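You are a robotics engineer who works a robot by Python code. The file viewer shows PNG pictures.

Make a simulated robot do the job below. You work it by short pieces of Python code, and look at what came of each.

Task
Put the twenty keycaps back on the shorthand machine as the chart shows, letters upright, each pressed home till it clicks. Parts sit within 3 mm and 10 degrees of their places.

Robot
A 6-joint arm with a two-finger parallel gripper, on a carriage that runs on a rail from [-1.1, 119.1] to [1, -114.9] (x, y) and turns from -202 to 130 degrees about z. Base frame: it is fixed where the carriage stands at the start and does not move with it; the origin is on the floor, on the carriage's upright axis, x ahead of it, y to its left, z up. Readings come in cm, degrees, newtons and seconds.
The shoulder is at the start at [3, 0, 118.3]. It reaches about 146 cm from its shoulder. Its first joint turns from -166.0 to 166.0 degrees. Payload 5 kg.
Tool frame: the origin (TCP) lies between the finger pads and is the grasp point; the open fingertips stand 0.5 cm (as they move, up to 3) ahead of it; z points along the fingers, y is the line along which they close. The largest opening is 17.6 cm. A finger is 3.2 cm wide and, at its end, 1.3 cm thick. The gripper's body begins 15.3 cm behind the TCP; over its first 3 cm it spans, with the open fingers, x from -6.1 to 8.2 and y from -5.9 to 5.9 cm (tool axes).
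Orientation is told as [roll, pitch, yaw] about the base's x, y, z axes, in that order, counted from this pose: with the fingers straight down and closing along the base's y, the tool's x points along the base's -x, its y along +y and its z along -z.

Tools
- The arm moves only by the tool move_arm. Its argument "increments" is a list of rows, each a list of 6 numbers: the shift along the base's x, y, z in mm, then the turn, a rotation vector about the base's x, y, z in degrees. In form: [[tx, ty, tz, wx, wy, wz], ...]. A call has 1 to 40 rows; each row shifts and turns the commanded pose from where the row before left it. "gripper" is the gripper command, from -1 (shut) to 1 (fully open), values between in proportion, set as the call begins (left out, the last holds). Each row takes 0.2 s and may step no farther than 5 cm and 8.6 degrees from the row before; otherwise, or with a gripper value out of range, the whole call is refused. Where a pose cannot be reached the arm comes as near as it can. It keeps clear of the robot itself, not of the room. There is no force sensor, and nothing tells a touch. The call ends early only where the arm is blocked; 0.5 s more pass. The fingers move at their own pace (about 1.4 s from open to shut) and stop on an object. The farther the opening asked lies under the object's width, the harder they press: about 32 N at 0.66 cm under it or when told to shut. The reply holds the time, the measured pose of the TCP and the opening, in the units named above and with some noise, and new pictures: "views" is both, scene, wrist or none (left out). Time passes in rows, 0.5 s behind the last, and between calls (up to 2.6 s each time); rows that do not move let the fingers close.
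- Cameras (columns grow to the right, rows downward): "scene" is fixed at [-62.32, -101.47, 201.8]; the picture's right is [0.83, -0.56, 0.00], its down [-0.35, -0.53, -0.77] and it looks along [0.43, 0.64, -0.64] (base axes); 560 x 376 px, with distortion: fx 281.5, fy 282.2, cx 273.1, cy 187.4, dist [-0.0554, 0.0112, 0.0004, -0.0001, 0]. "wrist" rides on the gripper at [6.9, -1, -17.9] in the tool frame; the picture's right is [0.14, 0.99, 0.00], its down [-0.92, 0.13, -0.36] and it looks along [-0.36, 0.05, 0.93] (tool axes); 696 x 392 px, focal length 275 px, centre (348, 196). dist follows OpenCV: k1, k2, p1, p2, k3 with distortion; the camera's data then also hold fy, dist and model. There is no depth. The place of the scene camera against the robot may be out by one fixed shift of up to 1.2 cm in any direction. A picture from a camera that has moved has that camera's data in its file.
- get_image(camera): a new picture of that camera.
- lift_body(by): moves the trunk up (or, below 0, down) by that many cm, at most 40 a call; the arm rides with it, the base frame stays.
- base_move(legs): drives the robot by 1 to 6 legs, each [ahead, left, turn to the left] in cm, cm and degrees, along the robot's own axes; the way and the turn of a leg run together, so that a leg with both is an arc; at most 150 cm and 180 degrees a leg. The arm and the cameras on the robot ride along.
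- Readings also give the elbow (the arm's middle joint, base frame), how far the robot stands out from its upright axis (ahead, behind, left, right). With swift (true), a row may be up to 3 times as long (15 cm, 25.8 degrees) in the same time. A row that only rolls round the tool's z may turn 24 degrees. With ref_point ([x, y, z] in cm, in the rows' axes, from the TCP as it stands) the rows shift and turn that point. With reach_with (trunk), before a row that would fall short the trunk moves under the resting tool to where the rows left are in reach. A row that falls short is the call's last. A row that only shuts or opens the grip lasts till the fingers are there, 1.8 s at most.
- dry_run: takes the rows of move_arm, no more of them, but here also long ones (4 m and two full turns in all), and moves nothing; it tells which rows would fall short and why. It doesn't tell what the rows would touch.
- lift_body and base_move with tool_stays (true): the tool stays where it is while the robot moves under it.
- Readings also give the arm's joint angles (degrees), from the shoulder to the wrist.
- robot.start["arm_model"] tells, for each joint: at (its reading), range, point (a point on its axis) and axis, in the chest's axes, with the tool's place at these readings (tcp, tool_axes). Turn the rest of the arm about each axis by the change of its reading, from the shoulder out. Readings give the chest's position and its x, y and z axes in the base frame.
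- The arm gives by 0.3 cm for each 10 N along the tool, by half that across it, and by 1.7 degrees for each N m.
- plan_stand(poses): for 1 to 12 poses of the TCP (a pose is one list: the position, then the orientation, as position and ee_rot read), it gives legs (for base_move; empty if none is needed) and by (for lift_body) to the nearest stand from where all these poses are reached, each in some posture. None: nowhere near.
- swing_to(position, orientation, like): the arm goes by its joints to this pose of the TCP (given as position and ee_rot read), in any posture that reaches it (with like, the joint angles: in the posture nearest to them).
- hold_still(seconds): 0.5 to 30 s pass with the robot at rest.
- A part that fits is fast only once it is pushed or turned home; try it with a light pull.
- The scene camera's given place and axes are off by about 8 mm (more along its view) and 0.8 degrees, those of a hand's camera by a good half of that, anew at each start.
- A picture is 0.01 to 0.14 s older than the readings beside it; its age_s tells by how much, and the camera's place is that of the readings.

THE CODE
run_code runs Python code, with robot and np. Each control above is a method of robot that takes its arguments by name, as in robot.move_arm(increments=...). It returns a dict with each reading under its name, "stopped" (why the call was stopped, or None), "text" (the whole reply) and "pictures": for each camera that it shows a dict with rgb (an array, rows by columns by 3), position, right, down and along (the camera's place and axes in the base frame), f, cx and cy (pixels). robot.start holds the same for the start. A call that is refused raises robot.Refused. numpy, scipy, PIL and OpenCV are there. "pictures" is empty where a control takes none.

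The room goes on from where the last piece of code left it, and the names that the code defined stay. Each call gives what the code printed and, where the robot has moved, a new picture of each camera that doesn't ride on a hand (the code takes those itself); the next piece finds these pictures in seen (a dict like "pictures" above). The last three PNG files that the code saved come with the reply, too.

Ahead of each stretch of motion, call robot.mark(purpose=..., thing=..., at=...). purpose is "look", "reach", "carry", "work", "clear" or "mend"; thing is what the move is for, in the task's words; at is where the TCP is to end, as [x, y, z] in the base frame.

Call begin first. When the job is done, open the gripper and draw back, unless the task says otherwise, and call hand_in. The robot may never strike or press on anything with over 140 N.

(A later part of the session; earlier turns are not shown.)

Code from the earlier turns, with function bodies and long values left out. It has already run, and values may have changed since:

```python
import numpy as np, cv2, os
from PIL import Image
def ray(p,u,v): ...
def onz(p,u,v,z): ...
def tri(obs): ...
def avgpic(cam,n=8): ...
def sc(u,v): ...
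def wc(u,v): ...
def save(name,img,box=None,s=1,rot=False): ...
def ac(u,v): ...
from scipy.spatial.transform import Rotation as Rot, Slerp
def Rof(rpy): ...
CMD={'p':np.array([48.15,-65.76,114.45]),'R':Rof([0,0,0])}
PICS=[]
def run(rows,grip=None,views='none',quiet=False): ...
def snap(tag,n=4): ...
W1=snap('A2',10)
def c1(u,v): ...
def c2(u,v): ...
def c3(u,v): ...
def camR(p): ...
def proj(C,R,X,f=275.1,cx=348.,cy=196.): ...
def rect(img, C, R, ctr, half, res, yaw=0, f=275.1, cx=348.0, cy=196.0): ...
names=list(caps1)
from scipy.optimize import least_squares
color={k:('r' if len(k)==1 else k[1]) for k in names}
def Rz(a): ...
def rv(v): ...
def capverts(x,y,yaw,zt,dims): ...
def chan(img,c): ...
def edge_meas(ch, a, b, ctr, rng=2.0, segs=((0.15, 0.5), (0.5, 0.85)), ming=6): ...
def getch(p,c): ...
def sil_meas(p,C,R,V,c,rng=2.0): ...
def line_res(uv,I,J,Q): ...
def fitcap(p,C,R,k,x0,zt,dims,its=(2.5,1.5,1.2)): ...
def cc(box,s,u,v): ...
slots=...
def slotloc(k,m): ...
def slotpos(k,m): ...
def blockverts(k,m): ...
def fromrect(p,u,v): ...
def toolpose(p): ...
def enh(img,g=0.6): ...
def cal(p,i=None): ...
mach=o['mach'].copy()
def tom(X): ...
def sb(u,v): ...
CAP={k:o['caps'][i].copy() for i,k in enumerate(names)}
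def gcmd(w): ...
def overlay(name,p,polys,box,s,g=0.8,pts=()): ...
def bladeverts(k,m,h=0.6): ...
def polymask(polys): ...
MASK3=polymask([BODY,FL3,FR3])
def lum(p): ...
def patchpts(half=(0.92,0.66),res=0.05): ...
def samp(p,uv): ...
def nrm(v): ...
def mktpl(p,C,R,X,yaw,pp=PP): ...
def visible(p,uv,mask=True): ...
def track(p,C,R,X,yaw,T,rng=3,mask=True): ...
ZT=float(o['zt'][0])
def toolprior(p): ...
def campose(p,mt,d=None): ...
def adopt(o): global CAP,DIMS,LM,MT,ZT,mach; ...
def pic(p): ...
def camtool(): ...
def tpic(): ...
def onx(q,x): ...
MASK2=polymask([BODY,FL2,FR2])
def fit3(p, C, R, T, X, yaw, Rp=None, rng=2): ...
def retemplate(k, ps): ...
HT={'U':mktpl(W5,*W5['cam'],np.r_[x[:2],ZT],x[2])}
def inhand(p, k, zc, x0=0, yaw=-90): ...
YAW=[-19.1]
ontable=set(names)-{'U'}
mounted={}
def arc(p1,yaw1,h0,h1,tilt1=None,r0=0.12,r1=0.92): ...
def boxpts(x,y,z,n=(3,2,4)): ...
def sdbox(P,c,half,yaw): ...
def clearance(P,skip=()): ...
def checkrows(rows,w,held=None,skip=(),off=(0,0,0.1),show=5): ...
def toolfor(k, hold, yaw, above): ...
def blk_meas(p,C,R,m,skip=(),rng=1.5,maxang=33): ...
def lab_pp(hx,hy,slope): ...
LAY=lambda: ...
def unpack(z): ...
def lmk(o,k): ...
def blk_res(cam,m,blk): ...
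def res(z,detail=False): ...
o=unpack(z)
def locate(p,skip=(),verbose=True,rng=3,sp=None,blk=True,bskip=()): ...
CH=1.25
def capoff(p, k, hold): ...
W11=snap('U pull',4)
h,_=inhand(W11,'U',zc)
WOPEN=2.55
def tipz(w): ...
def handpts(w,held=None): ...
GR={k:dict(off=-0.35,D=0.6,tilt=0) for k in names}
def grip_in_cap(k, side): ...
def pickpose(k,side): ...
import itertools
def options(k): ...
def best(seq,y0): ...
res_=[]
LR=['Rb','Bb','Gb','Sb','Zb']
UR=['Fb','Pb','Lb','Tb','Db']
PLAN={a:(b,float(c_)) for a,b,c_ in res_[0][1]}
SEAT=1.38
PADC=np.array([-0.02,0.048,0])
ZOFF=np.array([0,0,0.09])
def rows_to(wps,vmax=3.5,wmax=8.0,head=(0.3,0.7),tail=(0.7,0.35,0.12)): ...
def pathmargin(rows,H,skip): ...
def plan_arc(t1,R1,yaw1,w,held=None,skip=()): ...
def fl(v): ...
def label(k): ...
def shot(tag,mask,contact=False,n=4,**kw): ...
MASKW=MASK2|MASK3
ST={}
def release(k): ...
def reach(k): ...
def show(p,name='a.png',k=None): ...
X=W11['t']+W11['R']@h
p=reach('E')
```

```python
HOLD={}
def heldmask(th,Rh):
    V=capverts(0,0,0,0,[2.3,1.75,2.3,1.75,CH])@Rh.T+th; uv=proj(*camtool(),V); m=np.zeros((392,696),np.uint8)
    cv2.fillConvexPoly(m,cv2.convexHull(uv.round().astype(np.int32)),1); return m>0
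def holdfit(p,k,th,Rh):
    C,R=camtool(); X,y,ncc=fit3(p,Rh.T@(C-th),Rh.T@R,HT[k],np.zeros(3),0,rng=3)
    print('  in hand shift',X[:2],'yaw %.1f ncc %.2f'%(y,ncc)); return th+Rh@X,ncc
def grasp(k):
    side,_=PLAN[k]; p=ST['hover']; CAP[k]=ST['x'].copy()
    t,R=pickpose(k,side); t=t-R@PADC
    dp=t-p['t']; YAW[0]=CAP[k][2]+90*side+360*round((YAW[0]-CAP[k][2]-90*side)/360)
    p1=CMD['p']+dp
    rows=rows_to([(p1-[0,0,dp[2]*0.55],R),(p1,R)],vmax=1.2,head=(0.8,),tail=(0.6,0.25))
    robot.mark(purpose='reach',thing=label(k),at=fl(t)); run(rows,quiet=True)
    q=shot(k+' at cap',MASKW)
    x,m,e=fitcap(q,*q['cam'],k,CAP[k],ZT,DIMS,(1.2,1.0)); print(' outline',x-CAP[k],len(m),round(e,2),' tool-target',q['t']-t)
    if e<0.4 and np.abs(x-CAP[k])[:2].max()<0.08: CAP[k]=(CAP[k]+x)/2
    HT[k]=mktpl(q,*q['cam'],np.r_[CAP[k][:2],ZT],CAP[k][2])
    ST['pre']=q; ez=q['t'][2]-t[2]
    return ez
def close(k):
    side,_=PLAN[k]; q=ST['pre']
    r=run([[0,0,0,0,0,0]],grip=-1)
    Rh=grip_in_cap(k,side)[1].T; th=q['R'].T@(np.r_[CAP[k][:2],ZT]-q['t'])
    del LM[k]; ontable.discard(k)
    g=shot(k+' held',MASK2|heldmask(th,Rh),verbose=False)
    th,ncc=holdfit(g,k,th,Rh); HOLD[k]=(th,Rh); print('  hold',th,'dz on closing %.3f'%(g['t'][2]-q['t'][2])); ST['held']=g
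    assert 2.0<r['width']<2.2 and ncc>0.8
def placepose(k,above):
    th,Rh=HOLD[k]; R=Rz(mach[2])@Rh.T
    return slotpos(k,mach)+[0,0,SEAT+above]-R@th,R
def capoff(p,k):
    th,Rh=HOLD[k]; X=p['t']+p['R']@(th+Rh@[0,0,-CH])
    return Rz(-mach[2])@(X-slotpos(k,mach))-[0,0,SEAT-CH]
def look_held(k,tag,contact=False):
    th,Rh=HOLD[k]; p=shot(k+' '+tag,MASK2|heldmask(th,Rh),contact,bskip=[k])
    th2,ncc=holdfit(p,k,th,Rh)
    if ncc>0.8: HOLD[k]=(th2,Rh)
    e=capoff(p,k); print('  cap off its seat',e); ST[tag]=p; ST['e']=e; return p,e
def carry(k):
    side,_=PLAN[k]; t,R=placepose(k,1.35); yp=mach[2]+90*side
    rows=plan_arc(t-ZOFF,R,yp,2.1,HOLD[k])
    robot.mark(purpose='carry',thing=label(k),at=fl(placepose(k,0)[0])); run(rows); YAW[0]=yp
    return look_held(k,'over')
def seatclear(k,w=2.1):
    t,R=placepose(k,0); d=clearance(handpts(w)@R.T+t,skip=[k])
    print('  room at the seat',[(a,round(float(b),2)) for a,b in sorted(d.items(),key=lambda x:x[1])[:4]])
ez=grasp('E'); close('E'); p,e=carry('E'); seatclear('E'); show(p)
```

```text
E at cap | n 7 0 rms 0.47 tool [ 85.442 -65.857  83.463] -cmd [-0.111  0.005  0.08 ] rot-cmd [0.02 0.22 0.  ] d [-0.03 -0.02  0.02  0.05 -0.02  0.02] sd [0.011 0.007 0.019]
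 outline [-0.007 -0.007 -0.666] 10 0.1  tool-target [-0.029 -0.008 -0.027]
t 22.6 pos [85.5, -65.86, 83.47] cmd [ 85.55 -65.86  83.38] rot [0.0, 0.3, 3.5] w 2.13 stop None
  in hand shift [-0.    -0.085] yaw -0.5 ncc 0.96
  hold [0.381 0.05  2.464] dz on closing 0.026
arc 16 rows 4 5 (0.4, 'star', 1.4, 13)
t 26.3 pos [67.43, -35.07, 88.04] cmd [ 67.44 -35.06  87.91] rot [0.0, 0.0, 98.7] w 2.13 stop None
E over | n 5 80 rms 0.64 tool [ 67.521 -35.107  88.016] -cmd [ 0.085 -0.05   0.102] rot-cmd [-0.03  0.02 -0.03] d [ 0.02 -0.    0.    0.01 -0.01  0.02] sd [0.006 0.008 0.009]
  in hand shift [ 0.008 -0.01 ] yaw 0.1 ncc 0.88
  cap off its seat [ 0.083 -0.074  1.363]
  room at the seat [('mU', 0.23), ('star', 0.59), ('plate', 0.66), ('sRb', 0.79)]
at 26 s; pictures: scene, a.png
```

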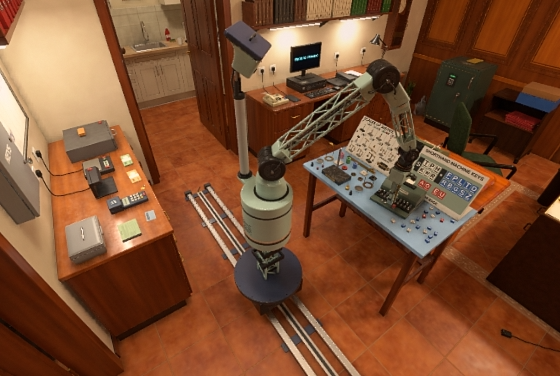

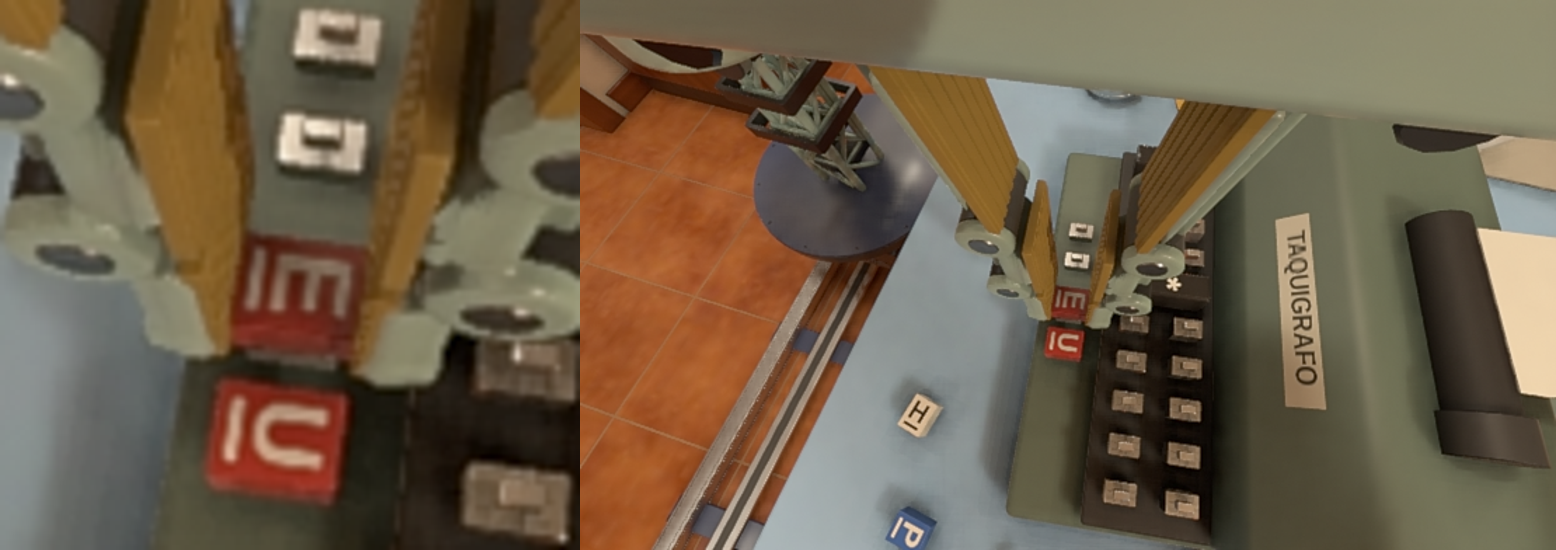

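```python
print(ST['held']['t']-ST['pre']['t'],Rot.from_matrix(ST['held']['R']@ST['pre']['R'].T).as_rotvec(degrees=True),list(ST['over']['obs']))
BIAS=np.array([0.007,-0.015,0])
SEATS={'U':np.array([0.013,-0.033,0.0])}
def press(k,over=0.55):
    e=ST['e']; p=ST['over']; ST['free']=p['t'][2]-CMD['p'][2]
    d=Rz(mach[2])@np.r_[(BIAS-e)[:2],0]*10; tot=(e[2]+over)*10
    first=max(0.5,(e[2]-0.95)*10); rest=tot-first
    rows=[[float(d[0]),float(d[1]),float(-first),0,0,0]]+[[0,0,float(-rest*a),0,0,0] for a in (0.15,0.22,0.3,0.33)]
    robot.mark(purpose='work',thing=label(k),at=fl(placepose(k,0)[0])); run(rows)
    p,e=look_held(k,'pressed',True); return e
def pull(k,up=0.2):
    p=ST['pressed']; dz=(p['t'][2]-ST['free']+up-CMD['p'][2])*10
    run([[0,0,float(dz*0.65),0,0,0],[0,0,float(dz*0.35),0,0,0]])
    q,e=look_held(k,'pulled',True); rise=q['t'][2]-p['t'][2]; print('  rise under the pull %.3f'%rise)
    ok=rise<0.05 and abs(e[2])<0.1
    if ok:
        th,Rh=HOLD[k]; mounted[k]=True; SEATS[k]=e
        LM['m'+k]={'X':q['t']+q['R']@th,'yaw':mach[2],'T':HT[k]}
    return ok
e=press('E')
if abs(e[2])<0.1: print(pull('E'))
```

```text
[ 0.056 -0.022  0.026] [-0.006 -0.024 -0.006] ['Hc', 'lab0', 'lab1', 'lab2', 'mU']
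t 27.4 pos [67.45, -35.04, 86.61] cmd [ 67.35 -35.01  86.  ] rot [0.0, 0.1, 98.6] w 2.07 stop None
E pressed | n 5 80 rms 0.75 tool [ 67.442 -35.073  86.652] -cmd [ 0.09  -0.061  0.651] rot-cmd [-0.16 -0.11 -0.08] d [-0.04 -0.02  0.04 -0.01 -0.07  0.07] sd [0.005 0.007 0.009]
  in hand shift [ 0. -0.] yaw 0.0 ncc 0.87
  cap off its seat [ 0.017 -0.037 -0.   ]
t 28.0 pos [67.45, -35.05, 86.62] cmd [ 67.35 -35.01  86.75] rot [0.0, 0.2, 98.7] w 2.07 stop None
E pulled | n 5 80 rms 0.73 tool [ 67.445 -35.071  86.654] -cmd [ 0.093 -0.06  -0.096] rot-cmd [-0.16 -0.03  0.  ] d [-0.03 -0.03 -0.01 -0.01 -0.06  0.06] sd [0.005 0.007 0.009]
  in hand shift [ 0.    -0.001] yaw -0.2 ncc 0.86
  cap off its seat [ 0.016 -0.037  0.001]
  rise under the pull 0.002
True
at 28 s; pictures: scene
```

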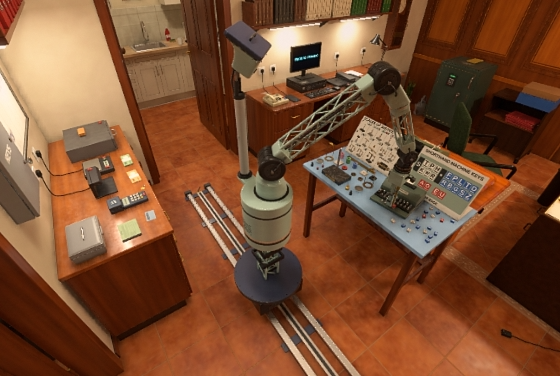

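```python
BI={1:np.array([0.015,-0.035,0]),-1:np.zeros(3)}
def fetch(prev,k):
    release(prev); p=reach(k)
    assert ST['x'] is not None and np.abs(ST['x']-CAP[k])[:2].max()<0.25 and abs(ST['x'][2]-CAP[k][2])<8
    ez=grasp(k); assert abs(ez)<0.1
    close(k); p,e=carry(k); seatclear(k); show(p)
def seat(k):
    global BIAS
    BIAS=BI[PLAN[k][0]]; e=press(k)
    ok=abs(e[2])<0.1 and pull(k); print('SEATED' if ok else 'NOT SEATED',k); return ok
fetch('E','O')
```

```text
t 28.8 pos [67.36, -34.94, 86.67] cmd [ 67.35 -35.01  86.75] rot [0.1, 0.2, 98.5] w 2.57 stop None
arc 14 rows 8 3 (0.0, 'star', 0.61, 1)
t 32.1 pos [85.63, -60.35, 84.99] cmd [ 85.61 -60.44  85.  ] rot [0.0, 0.1, 106.9] w 2.59 stop None
O hover | n 9 0 rms 0.64 tool [ 85.663 -60.379  85.082] -cmd [0.058 0.063 0.082] rot-cmd [-0.08  0.03 -0.26] d [-0.04  0.02  0.    0.04  0.07 -0.05] sd [0.006 0.008 0.015]
 outline [-0.037  0.001  2.238] 10 0.18 letter [-0.01 -0.01  0.  ] -2.33 0.88
O at cap | n 9 0 rms 0.77 tool [ 85.503 -60.436  83.496] -cmd [-0.008  0.065  0.087] rot-cmd [-0.14 -0.    0.01] d [-0.07 -0.01 -0.03  0.05  0.07 -0.03] sd [0.006 0.007 0.013]
 outline [0.008 0.    0.72 ] 9 0.11  tool-target [-0.065  0.002  0.005]
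t 33.8 pos [85.55, -60.44, 83.53] cmd [ 85.51 -60.5   83.41] rot [-0.1, 0.2, 109.4] w 2.1 stop None
  in hand shift [ 0.055 -0.017] yaw 0.5 ncc 0.97
  hold [-0.018  0.037  2.496] dz on closing -0.000
arc 28 rows 6 5 (0.19, 'hood', 1.19, 11)
t 39.7 pos [66.87, -31.78, 87.92] cmd [ 66.86 -31.86  87.94] rot [0.1, 0.1, -81.0] w 2.1 stop None
O over | n 4 48 rms 0.60 tool [ 66.787 -31.742  87.993] -cmd [-0.07   0.122  0.049] rot-cmd [ 0.1  -0.15  0.23] d [-0.05  0.01  0.    0.01 -0.11  0.03] sd [0.009 0.01  0.018]
  in hand shift [ 0.004 -0.008] yaw 0.7 ncc 0.96
  cap off its seat [-0.036  0.128  1.309]
  room at the seat [('star', 0.68), ('plate', 0.69), ('sA', 0.76), ('sRc', 0.88)]
at 40 s; pictures: scene, a.png
```

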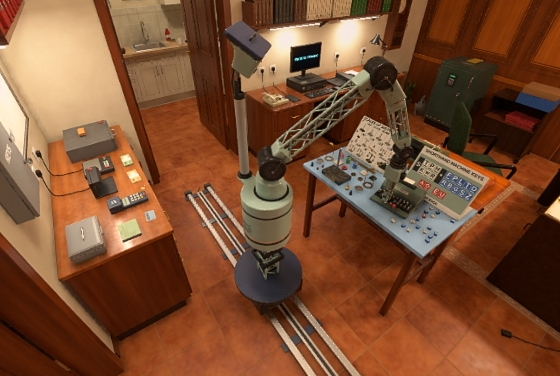

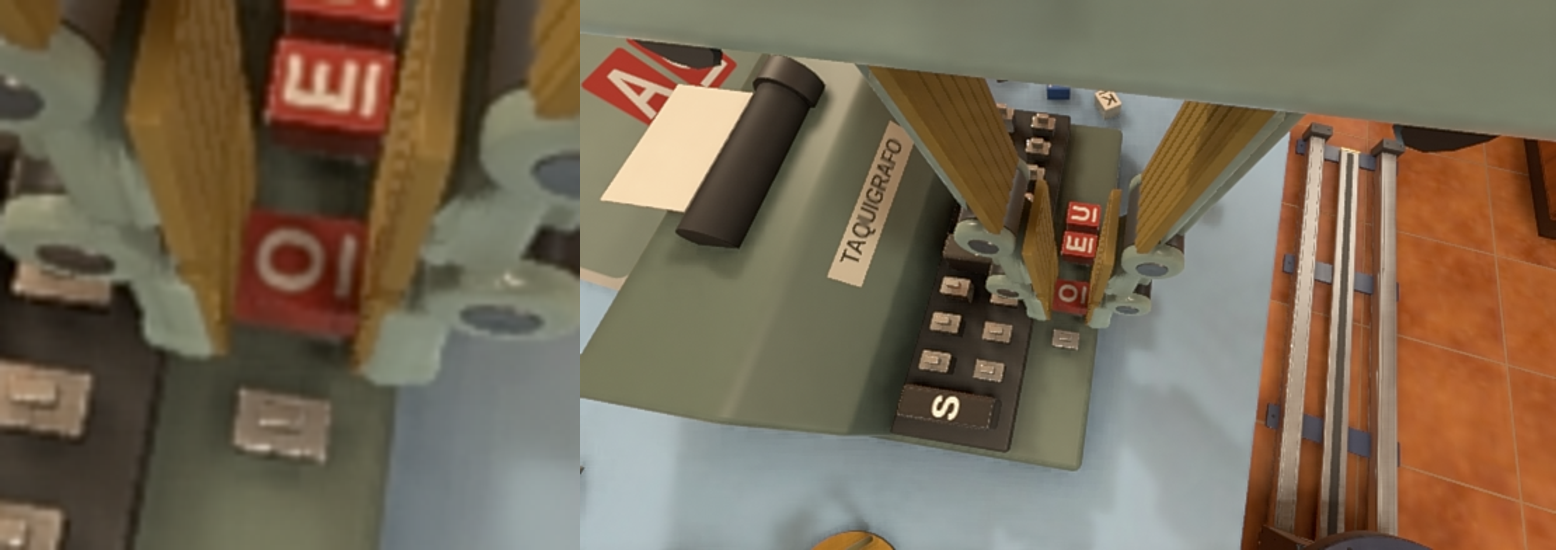

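```python
p=ST['over']; Xs=Rz(mach[2])@[0.3,9.0,LM['star']['X'][2]]+[mach[0],mach[1],0]
Ts=mktpl(p,*p['cam'],Xs,mach[2],patchpts((.85,.62)))
t1=track(W1,*campose(W1,MT,o['d'][1]),Xs,mach[2],Ts); print('S key check in W1',t1[0]-proj(*campose(W1,MT,o['d'][1]),Xs),t1[1])
LM['Skey']={'X':Xs,'yaw':mach[2],'T':Ts}
BI[-1]=np.array([0.01,-0.02,0])
seat('O')
```

```text
S key check in W1 [-0.045 -0.004] 0.959549656487543
t 40.9 pos [66.88, -32.01, 86.64] cmd [ 66.93 -32.    86.09] rot [0.1, 0.0, -81.5] w 2.1 stop None
O pressed | n 6 40 rms 0.71 tool [ 66.825 -31.855  86.647] -cmd [-0.1    0.148  0.561] rot-cmd [ 0.06 -0.56 -0.24] d [-0.05  0.03 -0.01  0.02 -0.43 -0.06] sd [0.006 0.008 0.018]
  in hand shift [-0.002 -0.002] yaw 1.0 ncc 0.96
  cap off its seat [ 0.009  0.001 -0.037]
t 41.5 pos [66.88, -32.03, 86.64] cmd [ 66.93 -32.    86.8 ] rot [0.1, 0.4, -81.5] w 2.1 stop None
O pulled | n 6 40 rms 0.70 tool [ 66.839 -31.882  86.648] -cmd [-0.086  0.121 -0.15 ] rot-cmd [ 0.45 -0.37 -0.25] d [ 0.    0.06  0.01  0.02 -0.37 -0.01] sd [0.006 0.008 0.017]
  in hand shift [0.001 0.   ] yaw 1.0 ncc 0.96
  cap off its seat [ 0.01  -0.001 -0.036]
  rise under the pull 0.001
SEATED O
at 42 s; pictures: scene
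```

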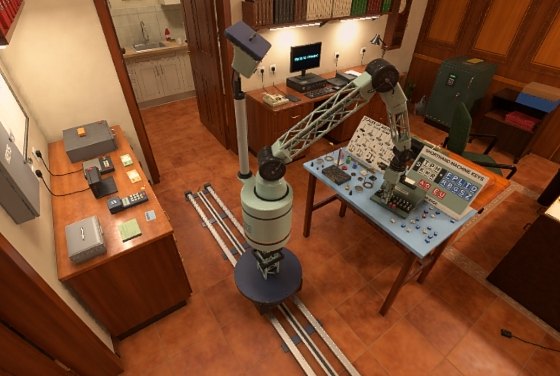

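```python
def resid(p):
    print(p['tag'],{k:(v-proj(*p['cam'],LM[k]['X'])).round(2).tolist() for k,v in p['obs'].items() if k in LM})
for t_ in ('over','pressed','pulled'):
    p=ST[t_]; resid(p); print('  with prior pose',{k:(v-proj(*campose(p,MT),LM[k]['X'])).round(2).tolist() for k,v in p['obs'].items() if k in LM})
    if p['B']: print('  blocks',sorted(set(b[0] for b in p['B'])),np.sqrt(np.mean(blk_res(p['cam'],mach,p['B'])**2)))
a=ST['pressed']['rgb'];b=ST['pulled']['rgb']
save('a.png',np.vstack([enh(a,.8),128+3*(a-b)]),None,1.8,True)
```

```text
O over {'lab0': [-0.05, 0.05], 'lab1': [-0.02, -0.01], 'lab2': [-0.02, -0.11], 'mU': [-0.05, 0.34]}
  with prior pose {'lab0': [0.23, 0.24], 'lab1': [0.24, 0.11], 'lab2': [0.23, -0.04], 'mU': [0.28, 0.5]}
  blocks ['A', 'Hc', 'Kc', 'Pc', 'Tc', 'Wc'] 0.14617280869443328
O pressed {'lab0': [-0.06, 0.01], 'lab1': [-0.07, 0.04], 'lab2': [-0.06, -0.1], 'mU': [0.08, 0.14], 'mE': [-0.09, 0.27], 'Skey': [-0.03, -0.04]}
  with prior pose {'lab0': [-0.02, -0.1], 'lab1': [0.06, -0.23], 'lab2': [0.14, -0.5], 'mU': [0.42, 0.5], 'mE': [0.24, 0.67], 'Skey': [0.16, 0.42]}
  blocks ['Hc', 'Kc', 'Pc', 'Tc', 'Wc'] 0.22602352655306893
O pulled {'lab0': [-0.09, -0.01], 'lab1': [-0.07, 0.06], 'lab2': [-0.05, -0.09], 'mU': [0.08, 0.13], 'mE': [-0.08, 0.27], 'Skey': [-0.02, -0.05]}
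  with prior pose {'lab0': [-1.11, 0.23], 'lab1': [-0.98, 0.09], 'lab2': [-0.85, -0.24], 'mU': [-0.28, 0.6], 'mE': [-0.47, 0.8], 'Skey': [-0.76, 0.84]}
  blocks ['Hc', 'Kc', 'Pc', 'Tc', 'Wc'] 0.2196208333182423
at 42 s; pictures: a.png
```

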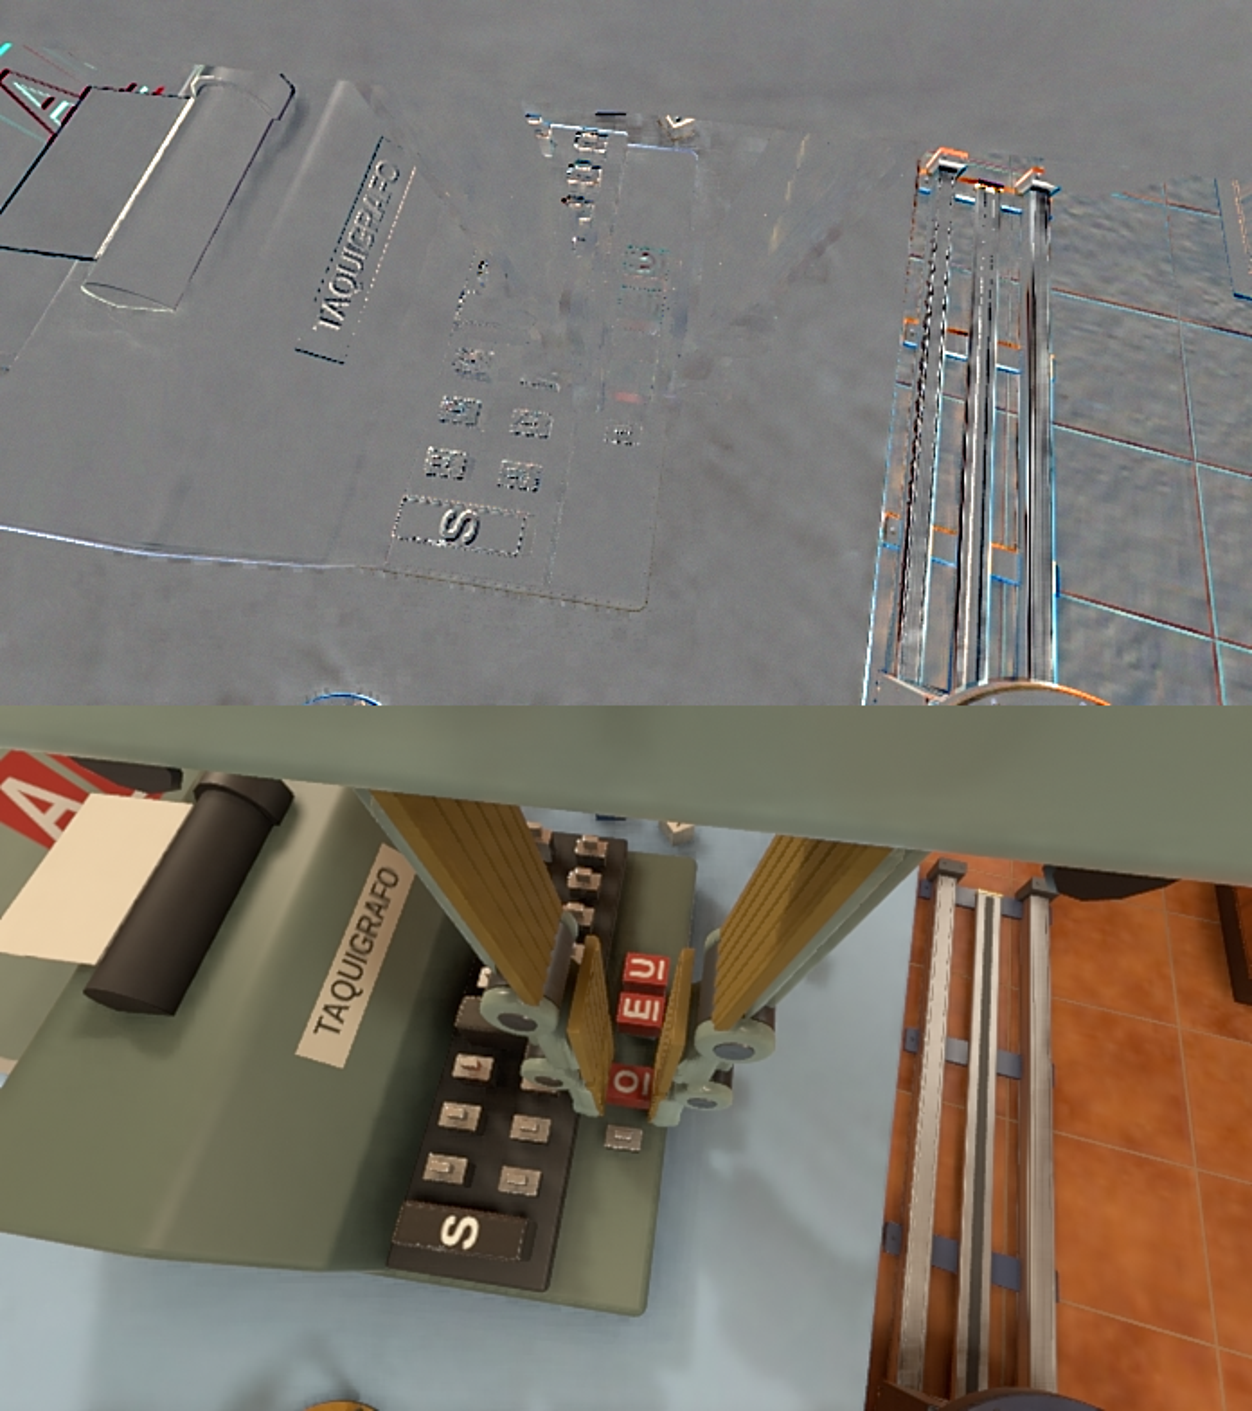

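```python
def locate(p,skip=(),verbose=True,rng=3,sp=None,blk=True,bskip=()):
    d=np.zeros(6)
    sig=np.array([.07,.07,.07,.09,.09,.09]) if sp is None else np.array(sp)
    C,R=campose(p,MT,d); obs={}
    for k,L in LM.items():
        if k in skip: continue
        t=track(p,C,R,L['X'],L['yaw'],L['T'],rng)
        if t and t[1]>0.8: obs[k]=t[0]
    p['obs']=obs; B=[]
    X=np.array([LM[k]['X'] for k in obs]).reshape(-1,3);U=np.array(list(obs.values())).reshape(-1,2)
    sg=np.array([0.25 if k[0]=='m' else 0.12 for k in obs]).reshape(-1,1)
    def f(d):
        cam=campose(p,MT,d)
        return np.r_[((proj(*cam,X)-U)/sg).ravel(),blk_res(cam,mach,B)/0.5 if B else [],d/sig]
    s=least_squares(f,d,loss='soft_l1',f_scale=2); d=s.x
    if blk:
        B=blk_meas(p,*campose(p,MT,d),mach,skip=set(mounted)|set(bskip))
        if B: s=least_squares(f,d,loss='soft_l1',f_scale=2); d=s.x
    p['d']=d; p['B']=B
    t,R=p['tp']; t=t+d[:3]; R=rv(d[3:])@R; p['t']=t; p['R']=R; p['cam']=campose(p,MT,d)
    sdv=np.sqrt(np.diag(np.linalg.inv(s.jac.T@s.jac))); p['sd']=sdv
    if verbose: print(p['tag'],'| n',len(obs),len(B),'rms %.2f'%(np.sqrt(np.mean(s.fun[:-6]**2)) if obs else 0),'tool',t.round(2),'-cmd',(t-p['cmd']).round(2),'rot-cmd',Rot.from_matrix(R@p['cmdR'].T).as_rotvec(degrees=True).round(2),'d',d.round(2),'sd',sdv[:3].round(3))
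    return t,R
fetch('O','A')
```

```text
t 42.5 pos [66.76, -31.94, 86.87] cmd [ 66.93 -32.    86.8 ] rot [-0.2, -0.1, -81.5] w 2.6 stop None
arc 12 rows 8 8 (0.15, 'star', 0.71, 1)
t 45.3 pos [79.28, -51.98, 85.0] cmd [ 79.24 -52.    85.  ] rot [0.0, 0.0, -57.6] w 2.6 stop None
A hover | n 8 24 rms 0.69 tool [ 79.22 -51.95  85.04] -cmd [-0.02  0.05  0.04] rot-cmd [-0.03 -0.05 -0.22] d [-0.02  0.02  0.03  0.06 -0.04 -0.04] sd [0.006 0.007 0.02 ]
 outline [-0.034  0.007  0.862] 10 0.16 letter [-0.003  0.009  0.   ] 0.31 0.92
A at cap | n 9 16 rms 0.74 tool [ 79.13 -51.99  83.55] -cmd [-0.09  0.06  0.1 ] rot-cmd [-0.04 -0.09 -0.07] d [-0.03 -0.04  0.04  0.03 -0.1  -0.02] sd [0.005 0.007 0.02 ]
 outline [-0.01  -0.001  0.195] 10 0.17  tool-target [-0.068  0.009  0.059]
t 46.6 pos [79.2, -51.97, 83.45] cmd [ 79.22 -52.05  83.45] rot [0.0, -0.1, -56.7] w 2.08 stop None
  in hand shift [-0.064 -0.011] yaw 0.3 ncc 0.99
  hold [-0.42  0.03  2.55] dz on closing 0.003
arc 13 rows 11 3 (0.43, 'star', 1.43, 9)
t 49.8 pos [66.57, -29.28, 87.88] cmd [ 66.46 -29.25  88.  ] rot [0.2, 0.0, -81.2] w 2.08 stop None
A over | n 5 24 rms 0.55 tool [ 66.45 -29.2   88.05] -cmd [-0.01  0.04  0.06] rot-cmd [ 0.07 -0.29  0.05] d [-0.06 -0.02  0.04  0.04 -0.08 -0.03] sd [0.01  0.01  0.023]
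  in hand shift [ 0.007 -0.001] yaw 0.8 ncc 0.91
  cap off its seat [0.02  0.043 1.316]
  room at the seat [('mO', 0.27), ('plate', 0.75), ('sWc', 0.87), ('sRc', 0.89)]
at 50 s; pictures: scene, a.png
```

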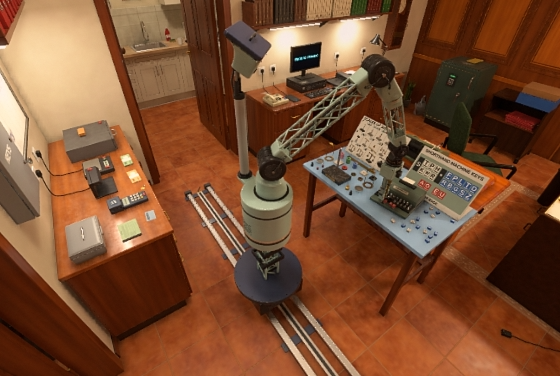

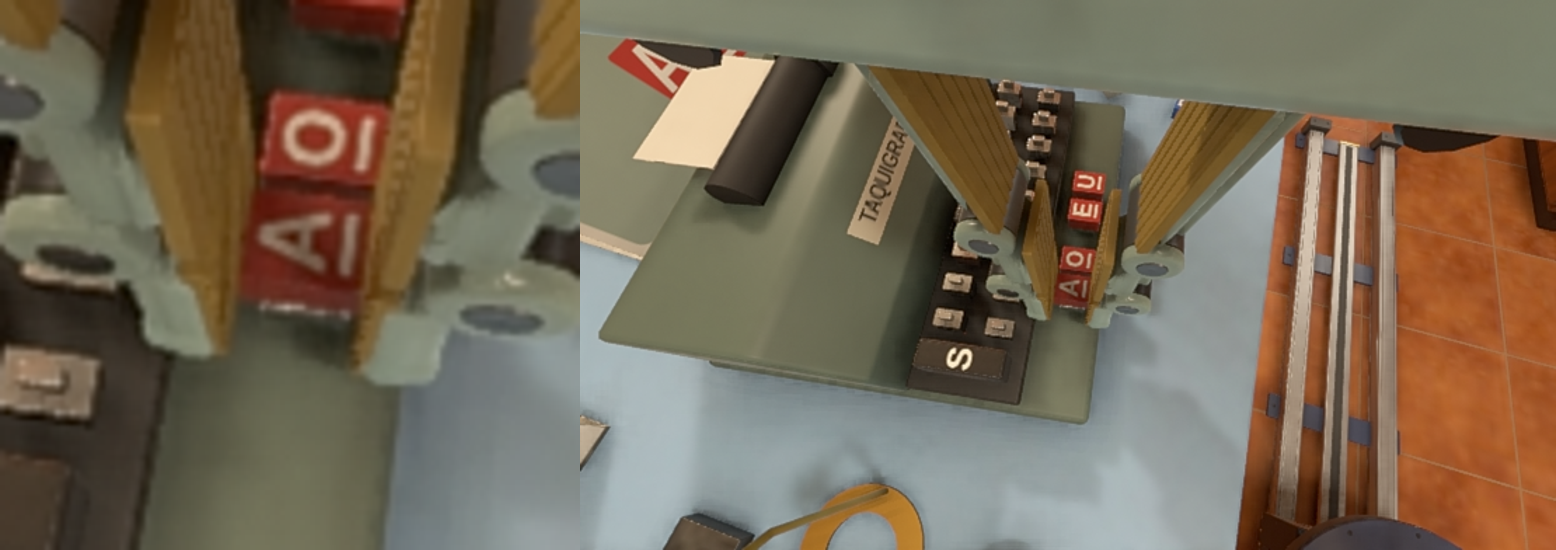

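```python
BI[-1]=np.array([0.01,-0.01,0])
if seat('A'): fetch('A','Rb')
```

```text
t 51.0 pos [66.55, -29.24, 86.78] cmd [ 66.46 -29.3   86.13] rot [0.3, -0.2, -81.1] w 2.08 stop None
A pressed | n 5 24 rms 0.59 tool [ 66.42 -29.24  86.74] -cmd [-0.03  0.06  0.6 ] rot-cmd [-0.02 -0.45  0.06] d [-0.09 -0.03 -0.03  0.1  -0.15 -0.08] sd [0.01  0.01  0.028]
  in hand shift [ 0.001 -0.002] yaw 0.7 ncc 0.91
  cap off its seat [ 0.002 -0.001  0.   ]
t 51.8 pos [66.48, -29.31, 86.96] cmd [ 66.46 -29.3   86.88] rot [0.2, 0.0, -81.2] w 2.08 stop None
A pulled | n 5 24 rms 0.55 tool [ 66.41 -29.24  86.96] -cmd [-0.04  0.06  0.08] rot-cmd [ 0.09 -0.39  0.04] d [ 0.   -0.03 -0.03  0.04 -0.11  0.04] sd [0.01  0.01  0.026]
  in hand shift [ 0.001 -0.   ] yaw 0.8 ncc 0.91
  cap off its seat [-0.01   0.01   0.221]
  rise under the pull 0.222
NOT SEATED A
at 52 s; pictures: scene
```

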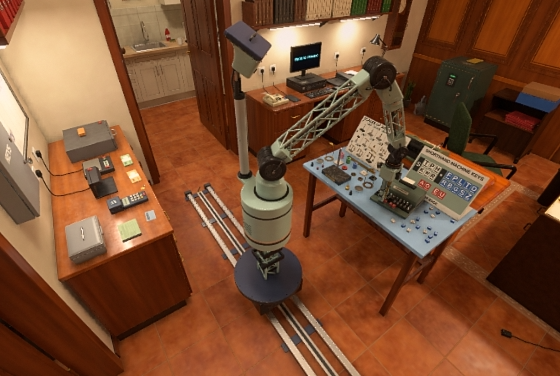

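```python
def reseat(k,over=0.75,lift=1.5):
    global BIAS
    BIAS=BI[PLAN[k][0]]
    robot.mark(purpose='mend',thing=label(k),at=fl(placepose(k,lift)[0]))
    dz=(lift-ST['e'][2])*10
    run([[0,0,float(dz*a),0,0,0] for a in (0.4,0.45,0.15)]); look_held(k,'over')
    e=press(k,over); ok=abs(e[2])<0.1 and pull(k); print('SEATED' if ok else 'NOT SEATED',k); return ok
reseat('A')
```

```text
t 52.8 pos [66.49, -29.29, 88.29] cmd [ 66.46 -29.3   88.16] rot [0.2, 0.0, -81.2] w 2.08 stop None
A over | n 5 24 rms 0.57 tool [ 66.39 -29.22  88.23] -cmd [-0.07  0.08  0.07] rot-cmd [ 0.08 -0.27  0.06] d [-0.04  0.05 -0.05  0.05 -0.06 -0.01] sd [0.011 0.011 0.023]
  in hand shift [-0.001 -0.   ] yaw 0.9 ncc 0.91
  cap off its seat [-0.042  0.038  1.495]
t 53.9 pos [66.65, -29.28, 86.75] cmd [ 66.52 -29.34  85.92] rot [0.2, -0.2, -81.2] w 2.08 stop None
A pressed | n 5 24 rms 0.60 tool [ 66.42 -29.24  86.74] -cmd [-0.09  0.1   0.82] rot-cmd [-0.1  -0.41  0.1 ] d [-0.12 -0.02 -0.03  0.04 -0.15  0.03] sd [0.01  0.01  0.027]
  in hand shift [ 0. -0.] yaw 0.8 ncc 0.91
  cap off its seat [ 0.     0.001 -0.   ]
t 54.8 pos [66.45, -29.21, 87.13] cmd [ 66.52 -29.34  86.86] rot [0.2, -0.1, -81.2] w 2.08 stop None
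A pulled | n 5 24 rms 0.55 tool [ 66.43 -29.23  86.97] -cmd [-0.09  0.11  0.1 ] rot-cmd [ 0.03 -0.34  0.1 ] d [-0.03 -0.05 -0.05  0.05 -0.11  0.01] sd [0.01  0.01  0.026]
  in hand shift [ 0.001 -0.   ] yaw 0.9 ncc 0.92
  cap off its seat [0.002 0.013 0.227]
  rise under the pull 0.228
NOT SEATED A
at 55 s; pictures: scene
```

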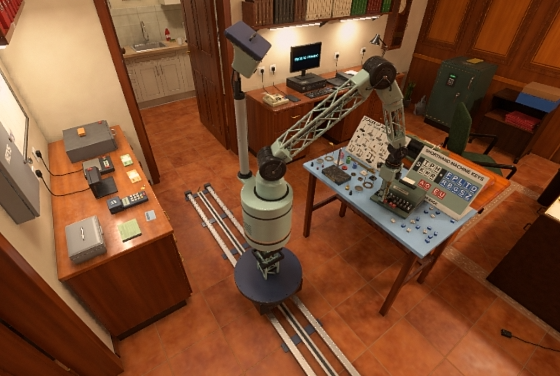

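```python
def pull(k,up=0.11):
    p=ST['pressed']; dz=(p['t'][2]-ST['free']+up-CMD['p'][2])*10
    run([[0,0,float(dz*a),0,0,0] for a in (0.55,0.3,0.15)])
    q,e=look_held(k,'pulled',True); rise=q['t'][2]-p['t'][2]; print('  rise under the pull %.3f, pull %.3f'%(rise,CMD['p'][2]+ST['free']-q['t'][2]))
    ok=rise<0.03 and abs(e[2])<0.1
    if ok:
        th,Rh=HOLD[k]; mounted[k]=True; SEATS[k]=e
        LM['m'+k]={'X':q['t']+q['R']@th,'yaw':mach[2],'T':HT[k]}
    return ok
def press(k,over=0.55):
    e=ST['e']; p=ST['over']; ST['free']=p['t'][2]-CMD['p'][2]
    d=Rz(mach[2])@np.r_[(BIAS-e)[:2],0]*10; tot=(e[2]+over)*10
    first=max(0.5,(e[2]-0.95)*10); rest=tot-first
    rows=[[float(d[0]),float(d[1]),float(-first),0,0,0]]+[[0,0,float(-rest*a),0,0,0] for a in (0.15,0.22,0.3,0.33)]
    robot.mark(purpose='work',thing=label(k),at=fl(placepose(k,0)[0])); run(rows)
    p,e=look_held(k,'pressed',True); return e
BI[-1]=np.array([0.005,0,0])
reseat('A',0.65,2.5)
```

```text
t 55.8 pos [66.53, -29.39, 89.15] cmd [ 66.52 -29.34  89.14] rot [0.2, 0.0, -81.2] w 2.08 stop None
A over | n 5 24 rms 0.55 tool [ 66.5  -29.24  89.21] -cmd [-0.02  0.1   0.07] rot-cmd [ 0.08 -0.26  0.05] d [ 0.    0.05  0.02  0.02 -0.07  0.05] sd [0.011 0.012 0.024]
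  in hand shift [-0.  0.] yaw 0.9 ncc 0.91
  cap off its seat [0.063 0.002 2.469]
t 57.0 pos [66.51, -29.27, 86.7] cmd [ 66.46 -29.35  86.02] rot [0.2, 0.0, -81.2] w 2.08 stop None
A pressed | n 5 24 rms 0.53 tool [ 66.43 -29.25  86.72] -cmd [-0.03  0.1   0.7 ] rot-cmd [ 0.04 -0.36  0.1 ] d [-0.08  0.02 -0.01  0.05 -0.11 -0.01] sd [0.01  0.01  0.026]
  in hand shift [-0.001  0.001] yaw 0.7 ncc 0.92
  cap off its seat [ 0.003 -0.002 -0.016]
t 57.8 pos [66.51, -29.29, 86.7] cmd [ 66.46 -29.35  86.76] rot [0.3, 0.1, -81.2] w 2.08 stop None
A pulled | n 5 24 rms 0.53 tool [ 66.43 -29.26  86.73] -cmd [-0.03  0.09 -0.03] rot-cmd [ 0.17 -0.39  0.08] d [-0.06  0.02 -0.04  0.04 -0.09 -0.01] sd [0.01  0.01  0.025]
  in hand shift [ 0.001 -0.001] yaw 0.8 ncc 0.91
  cap off its seat [ 0.003 -0.003 -0.011]
  rise under the pull 0.005, pull 0.105
SEATED A
at 58 s; pictures: scene
```

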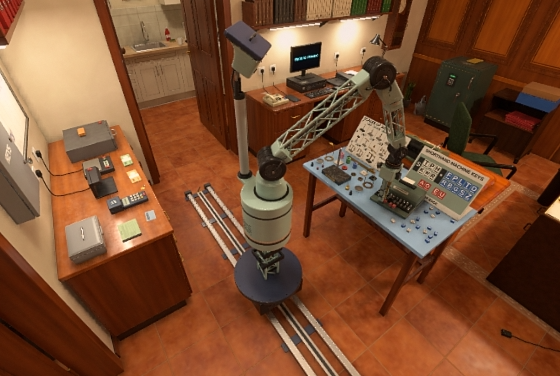

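```python
ps=[p for p in PICS if p['tag'] in('A pressed','A pulled')]
def dense_rel(ref,p,pts):
    # camera pose of p against ref from small patches at machine points, no priors
    C,R=ref['cam']; U=[];X=[]
    for x,pp in pts:
        uv=proj(C,R,pp@Rz(mach[2]).T+x)
        if not visible(ref,uv): continue
        T=mktpl(ref,C,R,x,mach[2],pp); t=track(p,*p['cam'],x,mach[2],T,1)
        if t and t[1]>0.9: U.append(t[0]);X.append(x)
    U=np.array(U);X=np.array(X)
    f=lambda d:(proj(p['cam'][0]+d[:3],rv(d[3:])@p['cam'][1],X)-U).ravel()
    s=least_squares(f,np.zeros(6)+1e-4,loss='soft_l1',f_scale=0.08)
    return p['cam'][0]+s.x[:3],rv(s.x[3:])@p['cam'][1],len(X),np.sqrt(np.mean(s.fun**2))
pts=[(L['X'],L['T']['pp']) for k,L in LM.items() if k!='mA']+[(slotpos(k,mach),patchpts((1.0,.75))) for k in names if k not in mounted]
th,Rh=HOLD['A']; Ct,Rt=camtool()
for p in ps:
    C,R,n,e=dense_rel(ps[0],p,pts); Rtool=R@Rt.T; X=C+Rtool@(th-Ct)
    print(p['tag'],n,round(e,3),Rz(-mach[2])@(X-slotpos('A',mach))-[0,0,SEAT],Rot.from_matrix(Rtool@p['cmdR'].T).as_rotvec(degrees=True).round(2))
```

```text
A pressed 10 0.0 [-0.007  0.     0.   ] [-0.02 -0.45  0.06]
A pulled 10 0.03 [-0.016  0.007  0.213] [ 0.02 -0.41  0.02]
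A pressed 10 0.013 [-0.004  0.001 -0.014] [-0.18 -0.46  0.09]
A pulled 10 0.017 [-0.002  0.012  0.217] [-0.07 -0.36  0.08]
A pressed 10 0.01 [-0.001 -0.004 -0.019] [-0.09 -0.34  0.06]
A pulled 10 0.015 [-0.004 -0.007 -0.011] [ 0.04 -0.36  0.05]
at 58 s; pictures: none, as the robot has not moved
```

```python
fetch('A','Rb')
```

```text
t 58.6 pos [66.51, -29.23, 86.69] cmd [ 66.46 -29.35  86.76] rot [0.1, 0.0, -81.3] w 2.58 stop None
arc 15 rows 6 3 (0.32, 'star', 1.32, 2)
t 62.0 pos [74.01, -59.65, 85.07] cmd [ 73.98 -59.73  85.  ] rot [0.2, 0.1, 7.6] w 2.58 stop None
Rb hover | n 14 0 rms 2.13 tool [ 73.94 -59.71  85.03] -cmd [-0.05  0.02  0.03] rot-cmd [ 0.09  0.05 -0.23] d [-0.03  0.02 -0.03 -0.03 -0.07  0.02] sd [0.005 0.005 0.011]
 outline [-0.01  -0.028 -0.128] 9 0.2 letter [-0.008  0.014  0.   ] -0.83 0.91
Rb at cap | n 11 0 rms 1.71 tool [ 74.02 -59.77  83.61] -cmd [-0.    0.    0.15] rot-cmd [-0.07  0.06 -0.15] d [-0.01 -0.02 -0.03 -0.09 -0.01 -0.03] sd [0.004 0.005 0.011]
Traceback (most recent call last):
  File "code43", line 2, in <module>
    fetch('A','Rb')
    ~~~~~^^^^^^^^^^
  File "code35", line 6, in fetch
    ez=grasp(k); assert abs(ez)<0.1
  File "code33", line 17, in grasp
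    x,m,e=fitcap(q,*q['cam'],k,CAP[k],ZT,DIMS,(1.2,1.0)); print(' outline',x-CAP[k],len(m),round(e,2),' tool-target',q['t']-t)
                                                                           ~^~~~~~~
TypeError: unsupported operand type(s) for -: 'NoneType' and 'float'
at 63 s; pictures: scene
```

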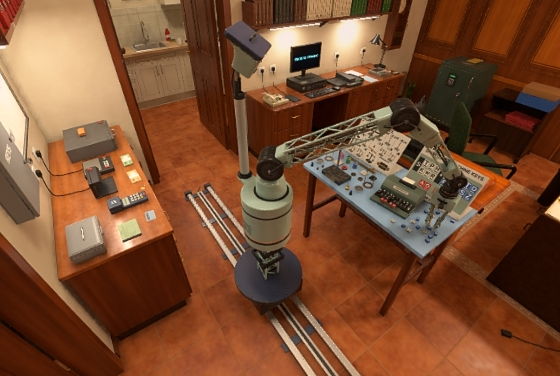

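```python
q=PICS[-1]; resid(q); resid(ST['hover']); show(q,'a.png','Rb'); show(ST['hover'],'b.png','Rb')
```

```text
Rb at cap {'Tc': [-0.01, -0.11], 'Db': [-0.08, 0.01], 'Kc': [-0.05, -0.03], 'Fb': [0.04, -0.03], 'Rc': [0.06, 0.04], 'Zb': [0.02, 0.05], 'Pb': [0.0, 0.13], 'Wc': [0.09, -0.04], 'Lb': [-0.02, -0.01], 'Hc': [-0.21, -0.1], 'mU': [1.78, 0.59]}
Rb hover {'Tc': [-0.02, -0.01], 'Tb': [-0.07, -0.05], 'Db': [-0.06, -0.05], 'Kc': [-0.05, 0.03], 'Fb': [0.03, -0.01], 'Rc': [0.04, 0.01], 'Zb': [0.02, 0.01], 'Pb': [0.02, 0.16], 'Wc': [0.01, -0.04], 'Lb': [-0.0, 0.02], 'Hc': [-0.1, -0.06], 'star': [-0.09, -0.23], 'mU': [1.84, 0.68], 'mE': [1.83, 0.45]}
at 63 s; pictures: a.png, b.png
```

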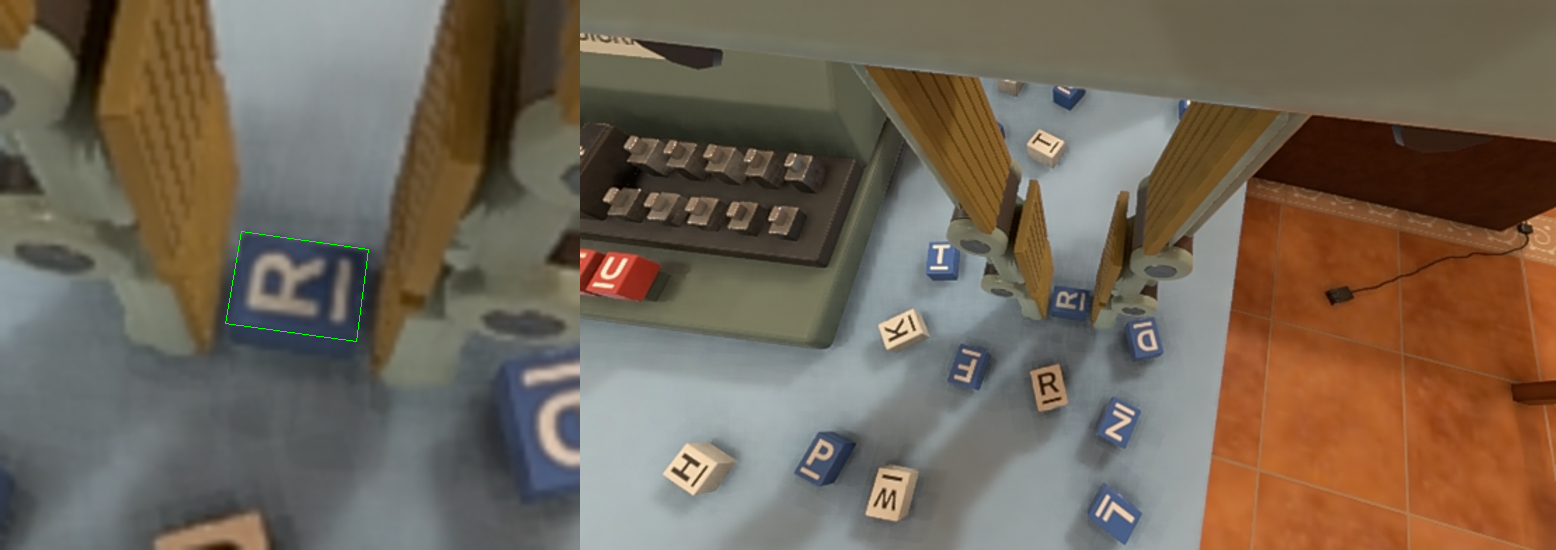

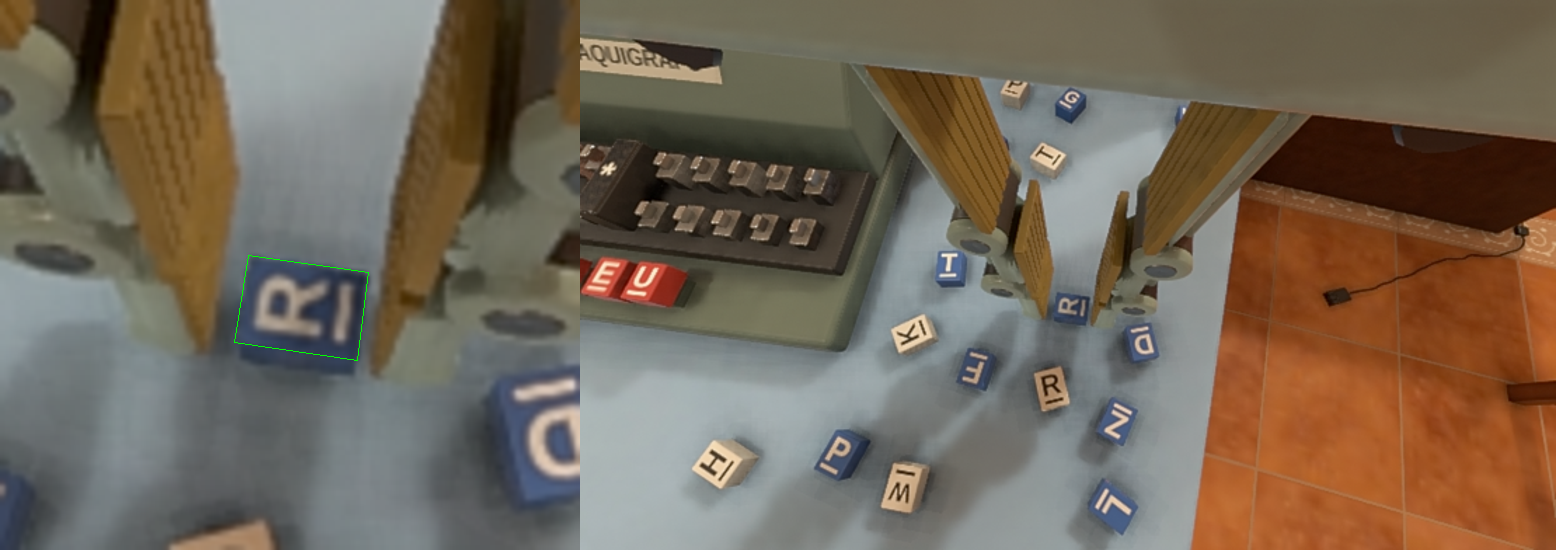

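```python
for k in ['mU','mE','mO','mA']:
    obs=[]
    for p in PICS:
        if 'obs' in p and k in p['obs'] and 'cam' in p: obs.append((p,p['obs'][k]))
    if len(obs)>1:
        X,e=tri([(pic(p),*q) for p,q in obs]); print(k,Rz(-mach[2])@(X-LM[k]['X']),tom(X),e,[p['tag'] for p,q in obs])
p=ST['hover']
def cube(V): return [V[:4],V[4:]]+[V[[i,i+4]] for i in range(4)]
polys=[]
for k in ('U','E'): polys+=cube(proj(*p['cam'],capverts(*LM['m'+k]['X'][:2],mach[2],LM['m'+k]['X'][2],[2.09,1.56,2.09,1.56,1.25])))
polys+=[proj(*p['cam'],blockverts(k,mach)) for k in names if k not in mounted]+[proj(*p['cam'],bladeverts(k,mach)) for k in names if k not in mounted]
overlay('a.png',p,polys,(560,160,696,300),9)
```

```text
mU [0.003 0.028 0.093] [-5.471 -4.026 84.282] [0.01, 0.01, 0.0, 0.01, 0.01, 0.01, 0.01, 0.0, 0.0, 0.01, 0.0, 0.0, 0.01, 0.01, 0.01, 0.02, 0.0] ['E over', 'E pressed', 'E pulled', 'O over', 'O pressed', 'O pulled', 'A over', 'A pressed', 'A pulled', 'A over', 'A pressed', 'A pulled', 'A over', 'A pressed', 'A pulled', 'Rb hover', 'Rb at cap']
mE [-0.012  0.016  0.109] [-5.482 -1.798 84.299] [0.01, 0.01, 0.0, 0.0, 0.0, 0.01, 0.0, 0.0, 0.01, 0.0, 0.0, 0.01] ['O pressed', 'O pulled', 'A over', 'A pressed', 'A pulled', 'A over', 'A pressed', 'A pulled', 'A over', 'A pressed', 'A pulled', 'Rb hover']
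at 63 s; pictures: a.png
```

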